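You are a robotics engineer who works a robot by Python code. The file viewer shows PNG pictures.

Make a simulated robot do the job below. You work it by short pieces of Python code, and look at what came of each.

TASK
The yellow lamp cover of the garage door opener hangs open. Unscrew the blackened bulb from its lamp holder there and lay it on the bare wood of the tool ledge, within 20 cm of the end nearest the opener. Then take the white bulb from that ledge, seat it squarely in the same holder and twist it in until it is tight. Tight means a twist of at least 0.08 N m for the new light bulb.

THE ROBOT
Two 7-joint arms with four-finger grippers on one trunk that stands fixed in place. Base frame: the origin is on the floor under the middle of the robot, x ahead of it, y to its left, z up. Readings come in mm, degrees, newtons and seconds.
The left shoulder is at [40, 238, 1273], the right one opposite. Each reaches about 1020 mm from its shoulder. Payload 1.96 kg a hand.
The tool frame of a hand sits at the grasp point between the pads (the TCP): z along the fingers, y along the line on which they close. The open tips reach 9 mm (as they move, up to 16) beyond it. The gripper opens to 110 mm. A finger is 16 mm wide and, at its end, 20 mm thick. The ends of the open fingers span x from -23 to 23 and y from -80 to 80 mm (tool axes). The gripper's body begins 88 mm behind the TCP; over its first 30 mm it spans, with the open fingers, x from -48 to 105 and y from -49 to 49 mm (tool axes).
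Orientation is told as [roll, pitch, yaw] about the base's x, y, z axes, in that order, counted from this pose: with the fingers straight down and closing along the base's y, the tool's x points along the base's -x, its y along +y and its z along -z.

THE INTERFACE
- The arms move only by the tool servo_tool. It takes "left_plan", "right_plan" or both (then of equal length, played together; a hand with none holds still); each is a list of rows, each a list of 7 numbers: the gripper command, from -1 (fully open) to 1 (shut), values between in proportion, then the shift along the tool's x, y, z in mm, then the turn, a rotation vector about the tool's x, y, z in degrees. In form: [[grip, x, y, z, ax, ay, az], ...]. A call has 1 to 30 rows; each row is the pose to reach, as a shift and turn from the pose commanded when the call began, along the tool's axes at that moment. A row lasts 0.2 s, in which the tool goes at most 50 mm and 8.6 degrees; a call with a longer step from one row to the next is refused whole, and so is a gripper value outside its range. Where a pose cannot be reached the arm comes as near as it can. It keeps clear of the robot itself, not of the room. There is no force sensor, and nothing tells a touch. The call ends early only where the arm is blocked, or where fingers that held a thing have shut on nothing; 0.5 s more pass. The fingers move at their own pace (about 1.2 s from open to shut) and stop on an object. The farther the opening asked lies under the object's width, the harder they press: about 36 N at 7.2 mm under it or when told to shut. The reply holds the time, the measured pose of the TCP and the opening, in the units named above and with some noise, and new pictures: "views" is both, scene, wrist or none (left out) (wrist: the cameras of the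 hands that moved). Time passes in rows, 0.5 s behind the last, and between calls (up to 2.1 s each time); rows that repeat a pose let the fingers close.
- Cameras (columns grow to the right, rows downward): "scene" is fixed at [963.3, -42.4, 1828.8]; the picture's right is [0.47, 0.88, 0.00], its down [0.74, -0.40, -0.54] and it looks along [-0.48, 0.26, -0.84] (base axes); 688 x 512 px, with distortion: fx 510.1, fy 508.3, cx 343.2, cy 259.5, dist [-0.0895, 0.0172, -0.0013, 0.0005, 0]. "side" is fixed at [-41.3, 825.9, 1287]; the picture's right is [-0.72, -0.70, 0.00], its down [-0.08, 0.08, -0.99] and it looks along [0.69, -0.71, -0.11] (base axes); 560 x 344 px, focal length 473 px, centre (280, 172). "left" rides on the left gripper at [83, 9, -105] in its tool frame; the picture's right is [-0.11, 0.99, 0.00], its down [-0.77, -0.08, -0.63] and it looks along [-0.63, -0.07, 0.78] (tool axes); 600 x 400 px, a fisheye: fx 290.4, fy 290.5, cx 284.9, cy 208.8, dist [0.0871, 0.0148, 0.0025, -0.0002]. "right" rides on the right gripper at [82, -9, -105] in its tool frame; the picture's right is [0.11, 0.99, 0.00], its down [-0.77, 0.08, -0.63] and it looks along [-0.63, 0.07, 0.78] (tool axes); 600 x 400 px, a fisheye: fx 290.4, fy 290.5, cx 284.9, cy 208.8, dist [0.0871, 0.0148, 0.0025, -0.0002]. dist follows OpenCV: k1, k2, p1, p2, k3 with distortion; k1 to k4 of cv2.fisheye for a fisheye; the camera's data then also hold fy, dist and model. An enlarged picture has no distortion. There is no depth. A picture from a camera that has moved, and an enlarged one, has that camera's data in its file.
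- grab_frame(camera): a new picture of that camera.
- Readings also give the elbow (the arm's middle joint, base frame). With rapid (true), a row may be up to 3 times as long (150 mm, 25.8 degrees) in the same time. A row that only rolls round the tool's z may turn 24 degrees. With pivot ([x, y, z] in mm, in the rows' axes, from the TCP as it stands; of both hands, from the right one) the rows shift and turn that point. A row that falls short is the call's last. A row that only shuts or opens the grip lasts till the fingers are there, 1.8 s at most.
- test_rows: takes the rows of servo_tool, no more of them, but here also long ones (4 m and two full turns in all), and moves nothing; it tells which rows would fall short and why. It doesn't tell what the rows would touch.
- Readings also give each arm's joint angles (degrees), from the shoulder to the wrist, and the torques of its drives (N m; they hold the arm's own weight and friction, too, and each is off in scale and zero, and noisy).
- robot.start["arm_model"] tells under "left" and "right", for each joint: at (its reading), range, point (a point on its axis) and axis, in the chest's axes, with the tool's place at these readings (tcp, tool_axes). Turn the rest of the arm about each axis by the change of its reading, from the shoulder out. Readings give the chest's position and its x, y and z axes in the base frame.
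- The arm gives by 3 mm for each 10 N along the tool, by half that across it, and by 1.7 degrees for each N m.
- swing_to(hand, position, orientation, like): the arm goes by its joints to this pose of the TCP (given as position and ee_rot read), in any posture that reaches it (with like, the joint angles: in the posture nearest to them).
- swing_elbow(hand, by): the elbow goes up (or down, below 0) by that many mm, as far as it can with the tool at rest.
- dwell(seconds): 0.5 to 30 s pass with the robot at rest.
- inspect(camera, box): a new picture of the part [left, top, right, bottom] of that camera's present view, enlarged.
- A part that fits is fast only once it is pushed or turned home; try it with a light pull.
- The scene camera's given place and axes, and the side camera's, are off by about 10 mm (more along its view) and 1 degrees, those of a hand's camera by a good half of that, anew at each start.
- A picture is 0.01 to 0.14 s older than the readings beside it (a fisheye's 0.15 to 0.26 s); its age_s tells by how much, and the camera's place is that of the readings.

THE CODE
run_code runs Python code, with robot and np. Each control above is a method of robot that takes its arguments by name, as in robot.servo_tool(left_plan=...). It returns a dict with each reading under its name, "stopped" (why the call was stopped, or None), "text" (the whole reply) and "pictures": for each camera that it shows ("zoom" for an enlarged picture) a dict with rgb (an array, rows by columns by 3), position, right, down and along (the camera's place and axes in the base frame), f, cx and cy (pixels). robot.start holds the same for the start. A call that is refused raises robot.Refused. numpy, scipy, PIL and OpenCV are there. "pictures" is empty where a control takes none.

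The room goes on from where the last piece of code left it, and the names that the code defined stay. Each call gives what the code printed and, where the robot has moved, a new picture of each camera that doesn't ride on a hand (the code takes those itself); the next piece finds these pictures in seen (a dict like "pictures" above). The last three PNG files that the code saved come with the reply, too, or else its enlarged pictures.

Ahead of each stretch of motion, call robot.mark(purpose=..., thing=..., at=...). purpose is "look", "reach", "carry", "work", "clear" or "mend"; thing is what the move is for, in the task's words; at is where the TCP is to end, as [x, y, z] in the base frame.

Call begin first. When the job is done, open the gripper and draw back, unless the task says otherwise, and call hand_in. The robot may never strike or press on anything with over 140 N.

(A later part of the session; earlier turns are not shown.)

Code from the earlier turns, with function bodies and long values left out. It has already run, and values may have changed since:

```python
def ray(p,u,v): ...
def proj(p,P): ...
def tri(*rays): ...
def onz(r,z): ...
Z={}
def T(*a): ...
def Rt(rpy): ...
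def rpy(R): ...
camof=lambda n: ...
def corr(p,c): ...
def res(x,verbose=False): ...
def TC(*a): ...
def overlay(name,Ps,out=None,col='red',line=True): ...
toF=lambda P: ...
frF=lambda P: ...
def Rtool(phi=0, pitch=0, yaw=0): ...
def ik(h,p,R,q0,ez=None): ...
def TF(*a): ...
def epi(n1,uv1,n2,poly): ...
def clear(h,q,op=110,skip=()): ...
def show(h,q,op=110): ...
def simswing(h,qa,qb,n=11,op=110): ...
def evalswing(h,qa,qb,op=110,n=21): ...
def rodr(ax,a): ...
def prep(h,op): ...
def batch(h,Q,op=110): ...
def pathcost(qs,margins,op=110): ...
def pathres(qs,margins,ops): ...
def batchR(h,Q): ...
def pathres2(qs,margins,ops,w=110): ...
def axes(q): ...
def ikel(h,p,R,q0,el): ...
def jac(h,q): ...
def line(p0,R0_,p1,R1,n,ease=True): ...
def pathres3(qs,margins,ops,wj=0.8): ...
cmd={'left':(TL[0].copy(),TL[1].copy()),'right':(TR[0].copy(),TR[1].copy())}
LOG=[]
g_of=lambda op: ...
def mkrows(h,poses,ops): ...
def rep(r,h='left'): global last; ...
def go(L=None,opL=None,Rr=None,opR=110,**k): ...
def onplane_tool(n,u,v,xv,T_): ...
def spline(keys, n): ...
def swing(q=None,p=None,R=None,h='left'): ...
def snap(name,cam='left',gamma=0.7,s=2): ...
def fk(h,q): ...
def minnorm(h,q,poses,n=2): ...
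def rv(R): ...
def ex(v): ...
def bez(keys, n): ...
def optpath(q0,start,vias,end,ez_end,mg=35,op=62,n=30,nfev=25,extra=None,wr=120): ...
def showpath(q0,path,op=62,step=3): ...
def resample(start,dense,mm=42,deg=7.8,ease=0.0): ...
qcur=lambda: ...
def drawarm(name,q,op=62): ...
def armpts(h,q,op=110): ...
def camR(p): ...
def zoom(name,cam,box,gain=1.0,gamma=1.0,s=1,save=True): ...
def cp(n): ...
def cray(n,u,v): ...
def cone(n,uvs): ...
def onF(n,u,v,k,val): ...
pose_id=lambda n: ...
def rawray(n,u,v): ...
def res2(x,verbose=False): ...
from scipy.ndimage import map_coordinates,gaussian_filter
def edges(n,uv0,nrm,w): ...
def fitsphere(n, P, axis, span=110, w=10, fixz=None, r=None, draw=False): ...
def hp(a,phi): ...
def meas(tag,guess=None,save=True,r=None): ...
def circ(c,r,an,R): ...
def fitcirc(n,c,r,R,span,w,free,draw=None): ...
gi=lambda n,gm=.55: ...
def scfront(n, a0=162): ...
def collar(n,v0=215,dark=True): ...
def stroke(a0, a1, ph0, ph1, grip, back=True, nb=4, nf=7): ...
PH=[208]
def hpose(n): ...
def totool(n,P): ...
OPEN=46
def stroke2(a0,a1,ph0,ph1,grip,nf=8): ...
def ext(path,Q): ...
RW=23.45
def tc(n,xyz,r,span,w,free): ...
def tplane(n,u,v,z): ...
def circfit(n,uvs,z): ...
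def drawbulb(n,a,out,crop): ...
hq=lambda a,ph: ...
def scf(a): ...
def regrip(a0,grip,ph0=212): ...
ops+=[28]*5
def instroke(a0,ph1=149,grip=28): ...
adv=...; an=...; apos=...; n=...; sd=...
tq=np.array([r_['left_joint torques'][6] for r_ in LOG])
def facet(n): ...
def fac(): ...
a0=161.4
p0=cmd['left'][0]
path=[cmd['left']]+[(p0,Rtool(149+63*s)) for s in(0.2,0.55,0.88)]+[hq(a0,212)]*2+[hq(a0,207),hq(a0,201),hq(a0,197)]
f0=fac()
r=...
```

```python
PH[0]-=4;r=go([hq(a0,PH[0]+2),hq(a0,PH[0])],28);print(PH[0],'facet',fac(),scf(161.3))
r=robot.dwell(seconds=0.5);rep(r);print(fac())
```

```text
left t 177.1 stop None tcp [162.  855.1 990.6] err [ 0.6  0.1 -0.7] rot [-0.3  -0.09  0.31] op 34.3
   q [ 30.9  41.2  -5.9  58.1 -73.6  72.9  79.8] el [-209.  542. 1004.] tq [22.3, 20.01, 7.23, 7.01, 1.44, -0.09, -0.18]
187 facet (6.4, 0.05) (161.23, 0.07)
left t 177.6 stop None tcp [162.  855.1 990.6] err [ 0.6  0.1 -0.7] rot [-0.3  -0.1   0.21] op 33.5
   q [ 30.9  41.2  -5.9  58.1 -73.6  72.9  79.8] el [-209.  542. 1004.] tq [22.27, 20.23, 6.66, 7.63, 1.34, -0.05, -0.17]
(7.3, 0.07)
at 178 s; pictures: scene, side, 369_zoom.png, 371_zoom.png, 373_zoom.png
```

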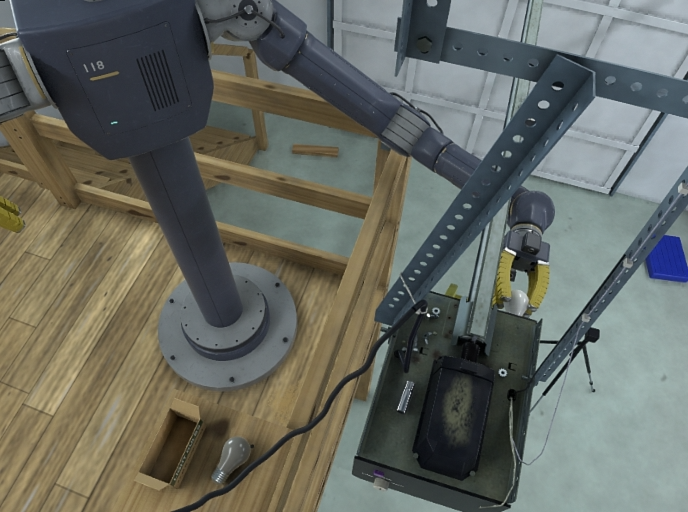

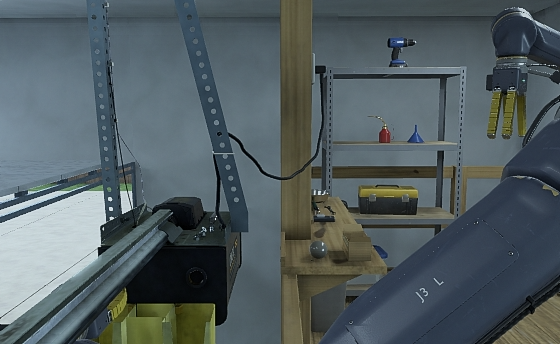

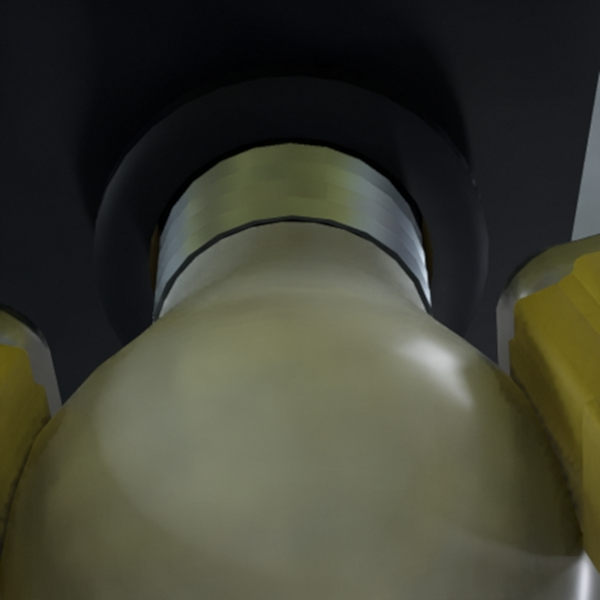

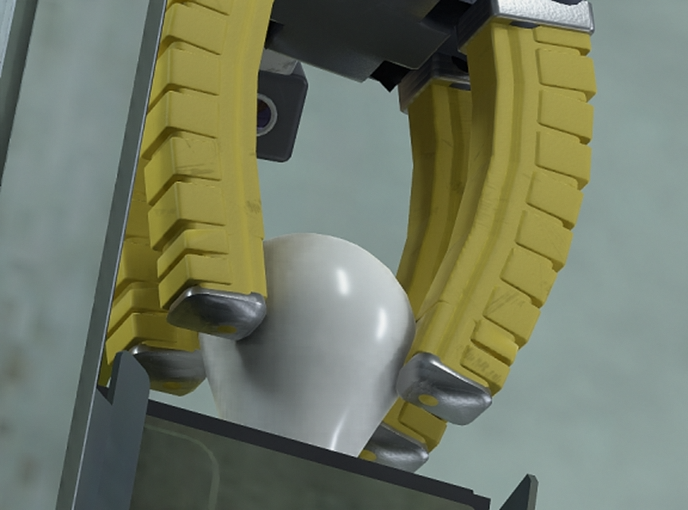

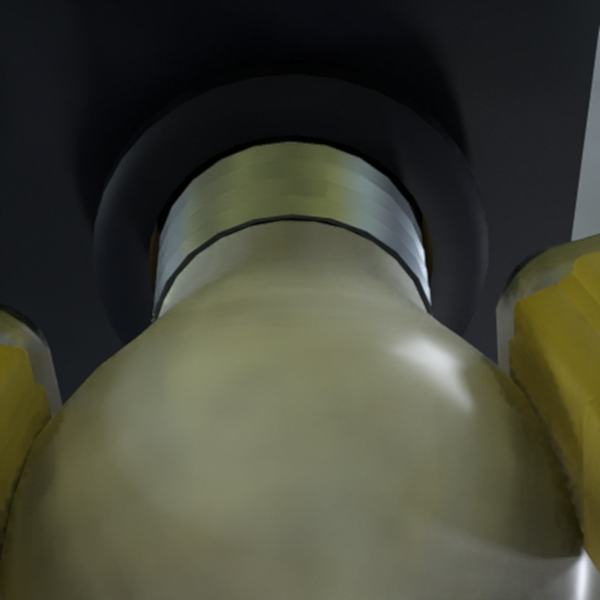

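```python
PH[0]-=7;r=go([hq(a0,PH[0]+4.5),hq(a0,PH[0]+2),hq(a0,PH[0])],28);print(PH[0],'facet',fac(),scf(161.3))
r=robot.dwell(seconds=0.5);rep(r);print(fac())
meas('w7',161.4,r=RW)
```

```text
left t 178.4 stop None tcp [162.3 855.2 990.7] err [ 0.9  0.2 -0.6] rot [-1.7  -0.09 -0.  ] op 34.1
   q [ 31.2  41.1  -5.9  57.7 -73.8  73.5  73.9] el [-208.  540. 1005.] tq [20.78, 20.15, 6.57, 7.21, 0.34, -0.71, -0.81]
180 facet (4.5, 0.06) (161.23, 0.07)
left t 178.9 stop None tcp [162.3 855.2 990.6] err [ 0.9  0.2 -0.7] rot [-1.49 -0.21 -0.1 ] op 33.8
   q [ 31.2  41.   -5.8  57.6 -73.8  73.5  73.6] el [-205.  542. 1002.] tq [21.22, 19.81, 6.3, 7.12, 0.4, -0.72, -0.9]
(2.5, 0.08)
   bulb in tool [ 0.05  0.46 -0.13] 0.85 world(hand) [161.5 856.5 993. ] world(scene) [160.87 855.42 991.7 ] 0.79
at 179 s; pictures: scene, side, m.png
```

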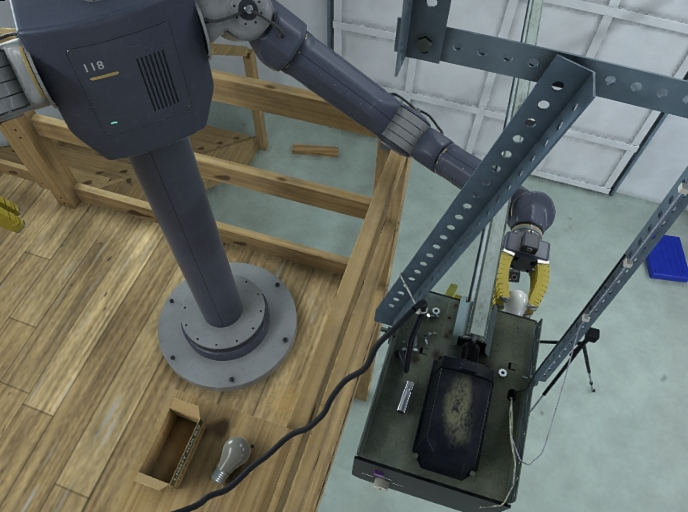

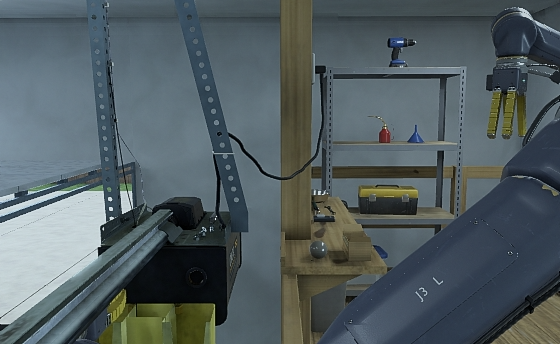

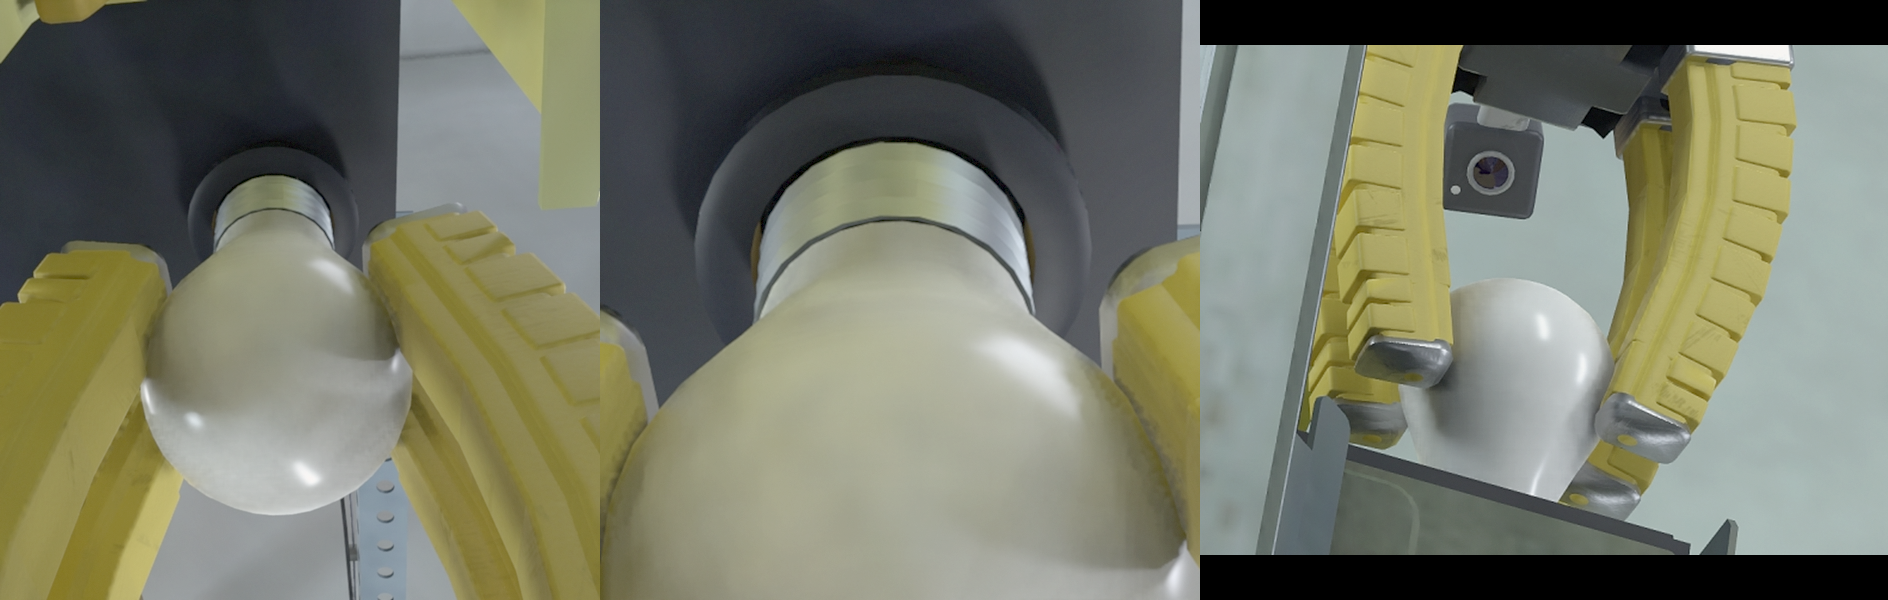

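```python
st=hq(118,181);back=[hq(155,181),hq(140,181),st]
q_st=minnorm('left',qcur(),back)[-1]
end=(frF([5,650,955]),Rtool(175,0,-26))
keys8=optpath(q_st,st,[(frF([60,830,982]),Rtool(182,0,-10)),(frF([15,740,958]),Rtool(180,0,-26))],end,None,np.r_[np.linspace(16,30,8),np.full(12,30)],op=57,n=20)
part8=resample(st,bez(keys8,80),mm=40,ease=0.2)
Q=showpath(q_st,part8,op=57,step=1)
robot.mark(purpose='clear',thing='white bulb',at=end[0].tolist())
go([cmd['left']],57);print('after release',fac(),scf(161.3))
t=robot.test_rows(left_plan=mkrows('left',back+part8,57))['text'];print(t)
ok=batch('left',Q,57)[1].min()>=13 and t.startswith('every')
go(back+(part8 if ok else []),57)
print('bulb',scf(161.3))
zoom('sc_z1','scene',[420,240,580,360],gamma=0.7)
zoom('sc_z2','scene',[120,380,330,512],gamma=0.8)
snap('l_z')
```

```text
cost 357.1232548857954
[ 27.  45.  -5.  58. -72.  83.  64.] tcp [103. 836. 982.] z [ 1.  -0.1 -0. ] x [ 0.  0. -1.] el [-248.  535. 1008.] [(17, 'fing', 'cover'), (21, 'body', 'rail')]
[ 27.  47.  -7.  55. -72.  92.  55.] tcp [ 85. 817. 974.] z [ 1.  -0.2  0. ] x [ 0.   0.1 -1. ] el [-255.  537. 1014.] [(21, 'fing', 'cover'), (24, 'body', 'rail')]
[ 27.  48. -11.  51. -73. 102.  46.] tcp [ 65. 797. 966.] z [ 1.  -0.3  0. ] x [ 0.   0.1 -1. ] el [-259.  542. 1023.] [(28, 'fore2', 'rail'), (33, 'body', 'rail')]
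[ 29.  50. -16.  48. -75. 114.  36.] tcp [ 44. 776. 959.] z [ 0.9 -0.4  0. ] x [ 0.1  0.1 -1. ] el [-262.  548. 1032.] [(29, 'fore2', 'rail'), (39, 'body', 'rail')]
[ 30.  51. -21.  46. -78. 125.  26.] tcp [ 22. 751. 953.] z [ 0.9 -0.5  0. ] x [ 0.1  0.1 -1. ] el [-267.  551. 1040.] [(29, 'fore2', 'rail'), (43, 'body', 'rail')]
[ 27.  53. -23.  49. -79. 131.  20.] tcp [  1. 722. 948.] z [ 0.8 -0.6  0. ] x [ 0.1  0.1 -1. ] el [-285.  546. 1042.] [(34, 'fore2', 'rail'), (47, 'body', 'rail')]
[ 17.  55. -17.  60. -73. 123.  28.] tcp [ -9. 689. 948.] z [ 0.8 -0.6  0. ] x [ 0.1  0.1 -1. ] el [-323.  522. 1034.] [(43, 'fore2', 'rail'), (45, 'elbow', 'post')]
[  5.  56.  -7.  73. -65. 106.  41.] tcp [ -3. 663. 952.] z [ 0.9 -0.5  0. ] x [ 0.1  0.1 -1. ] el [-363.  489. 1025.] [(28, 'fore1', 'post'), (35, 'elbow', 'post')]
[ -2.  55.  -1.  81. -61.  94.  49.] tcp [  5. 650. 955.] z [ 0.9 -0.4  0. ] x [ 0.   0.1 -1. ] el [-385.  466. 1018.] [(23, 'fore1', 'post'), (28, 'elbow', 'post')]
len 234.0 minclear 17.0
left t 179.6 stop None tcp [162.  854.9 990.4] err [ 0.6 -0.1 -0.9] rot [-0.  -0.2 -0.1] op 57.6
   q [ 31.2  40.9  -5.7  57.5 -73.9  73.6  71.9] el [-207.  540. 1005.] tq [22.54, 19.42, 6.99, 8.06, 1.45, 0.06, -0.06]
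after release (5.8, 1.09) (161.23, 0.07)
every row is in reach
left t 182.5 stop None tcp [  5.1 650.9 954.1] err [ 0.1  0.9 -0.9] rot [0.25 0.07 0.01] op 57.6
   q [ -2.1  54.4   0.3  81.6 -62.2  94.3  49.6] el [-383.  463. 1015.] tq [12.17, 26.47, 9.56, 5.12, 1.7, 0.44, -0.07]
bulb (161.23, 0.07)
at 182 s; pictures: scene, side, sc_z1.png, sc_z2.png, l_z.png
```

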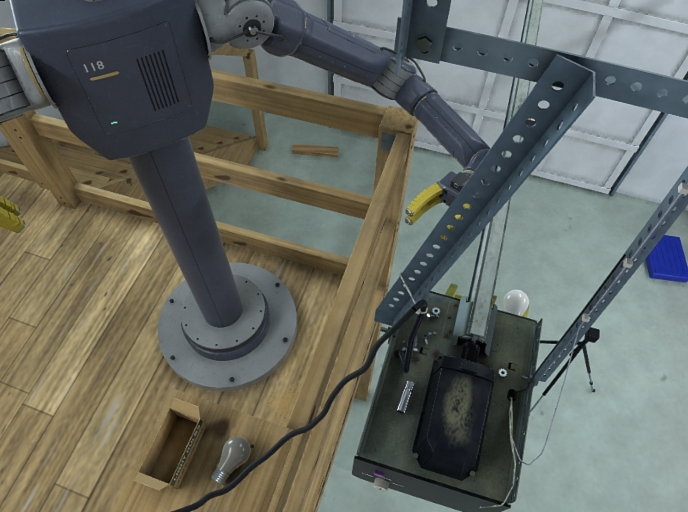

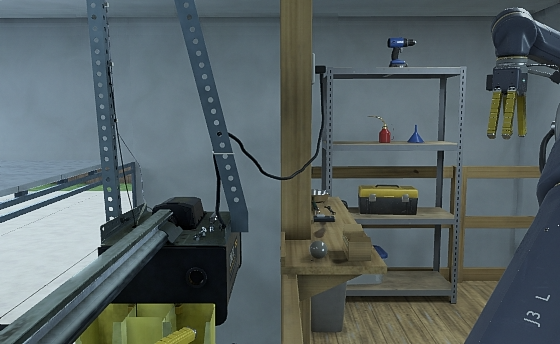

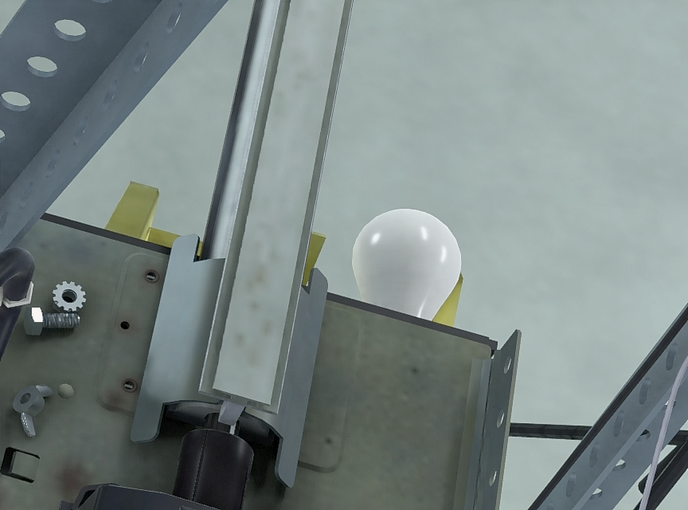

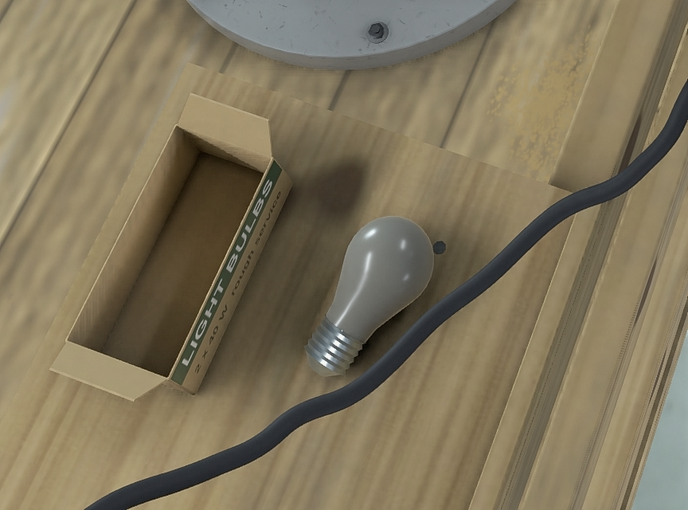

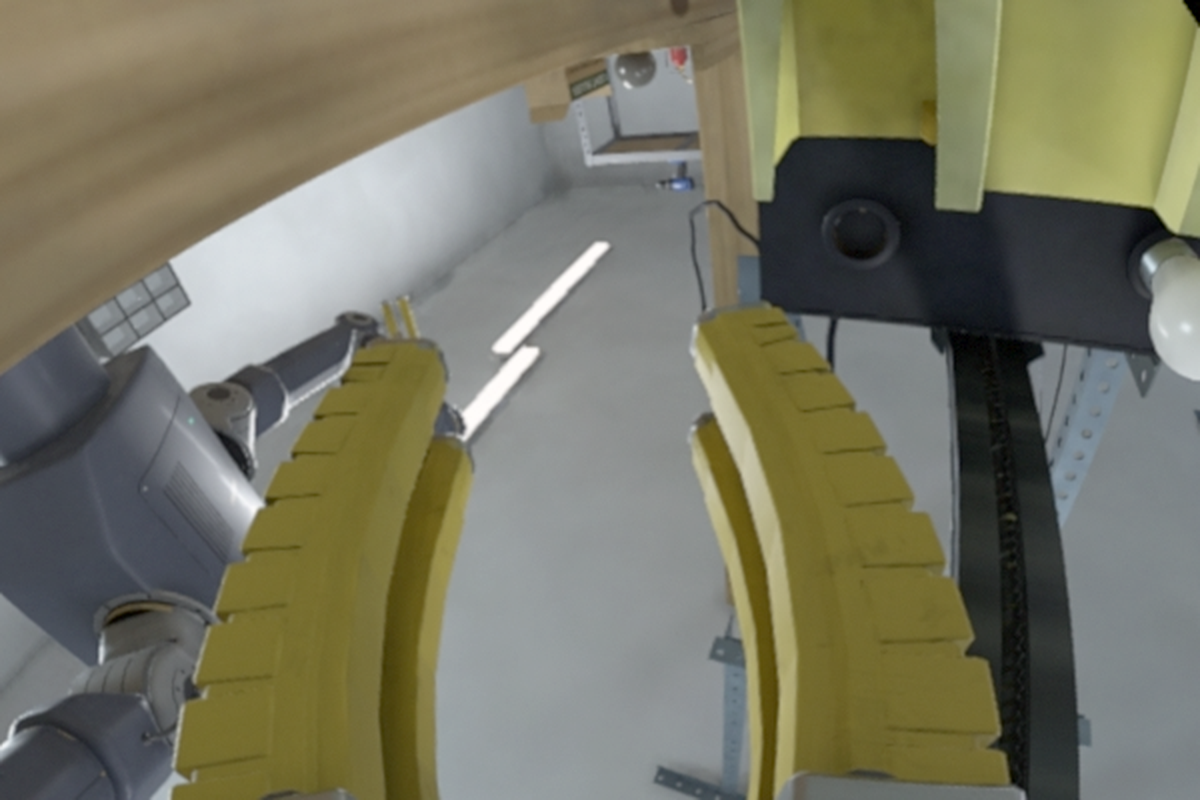

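Request:
hand_in()

```text
Handed in.
```

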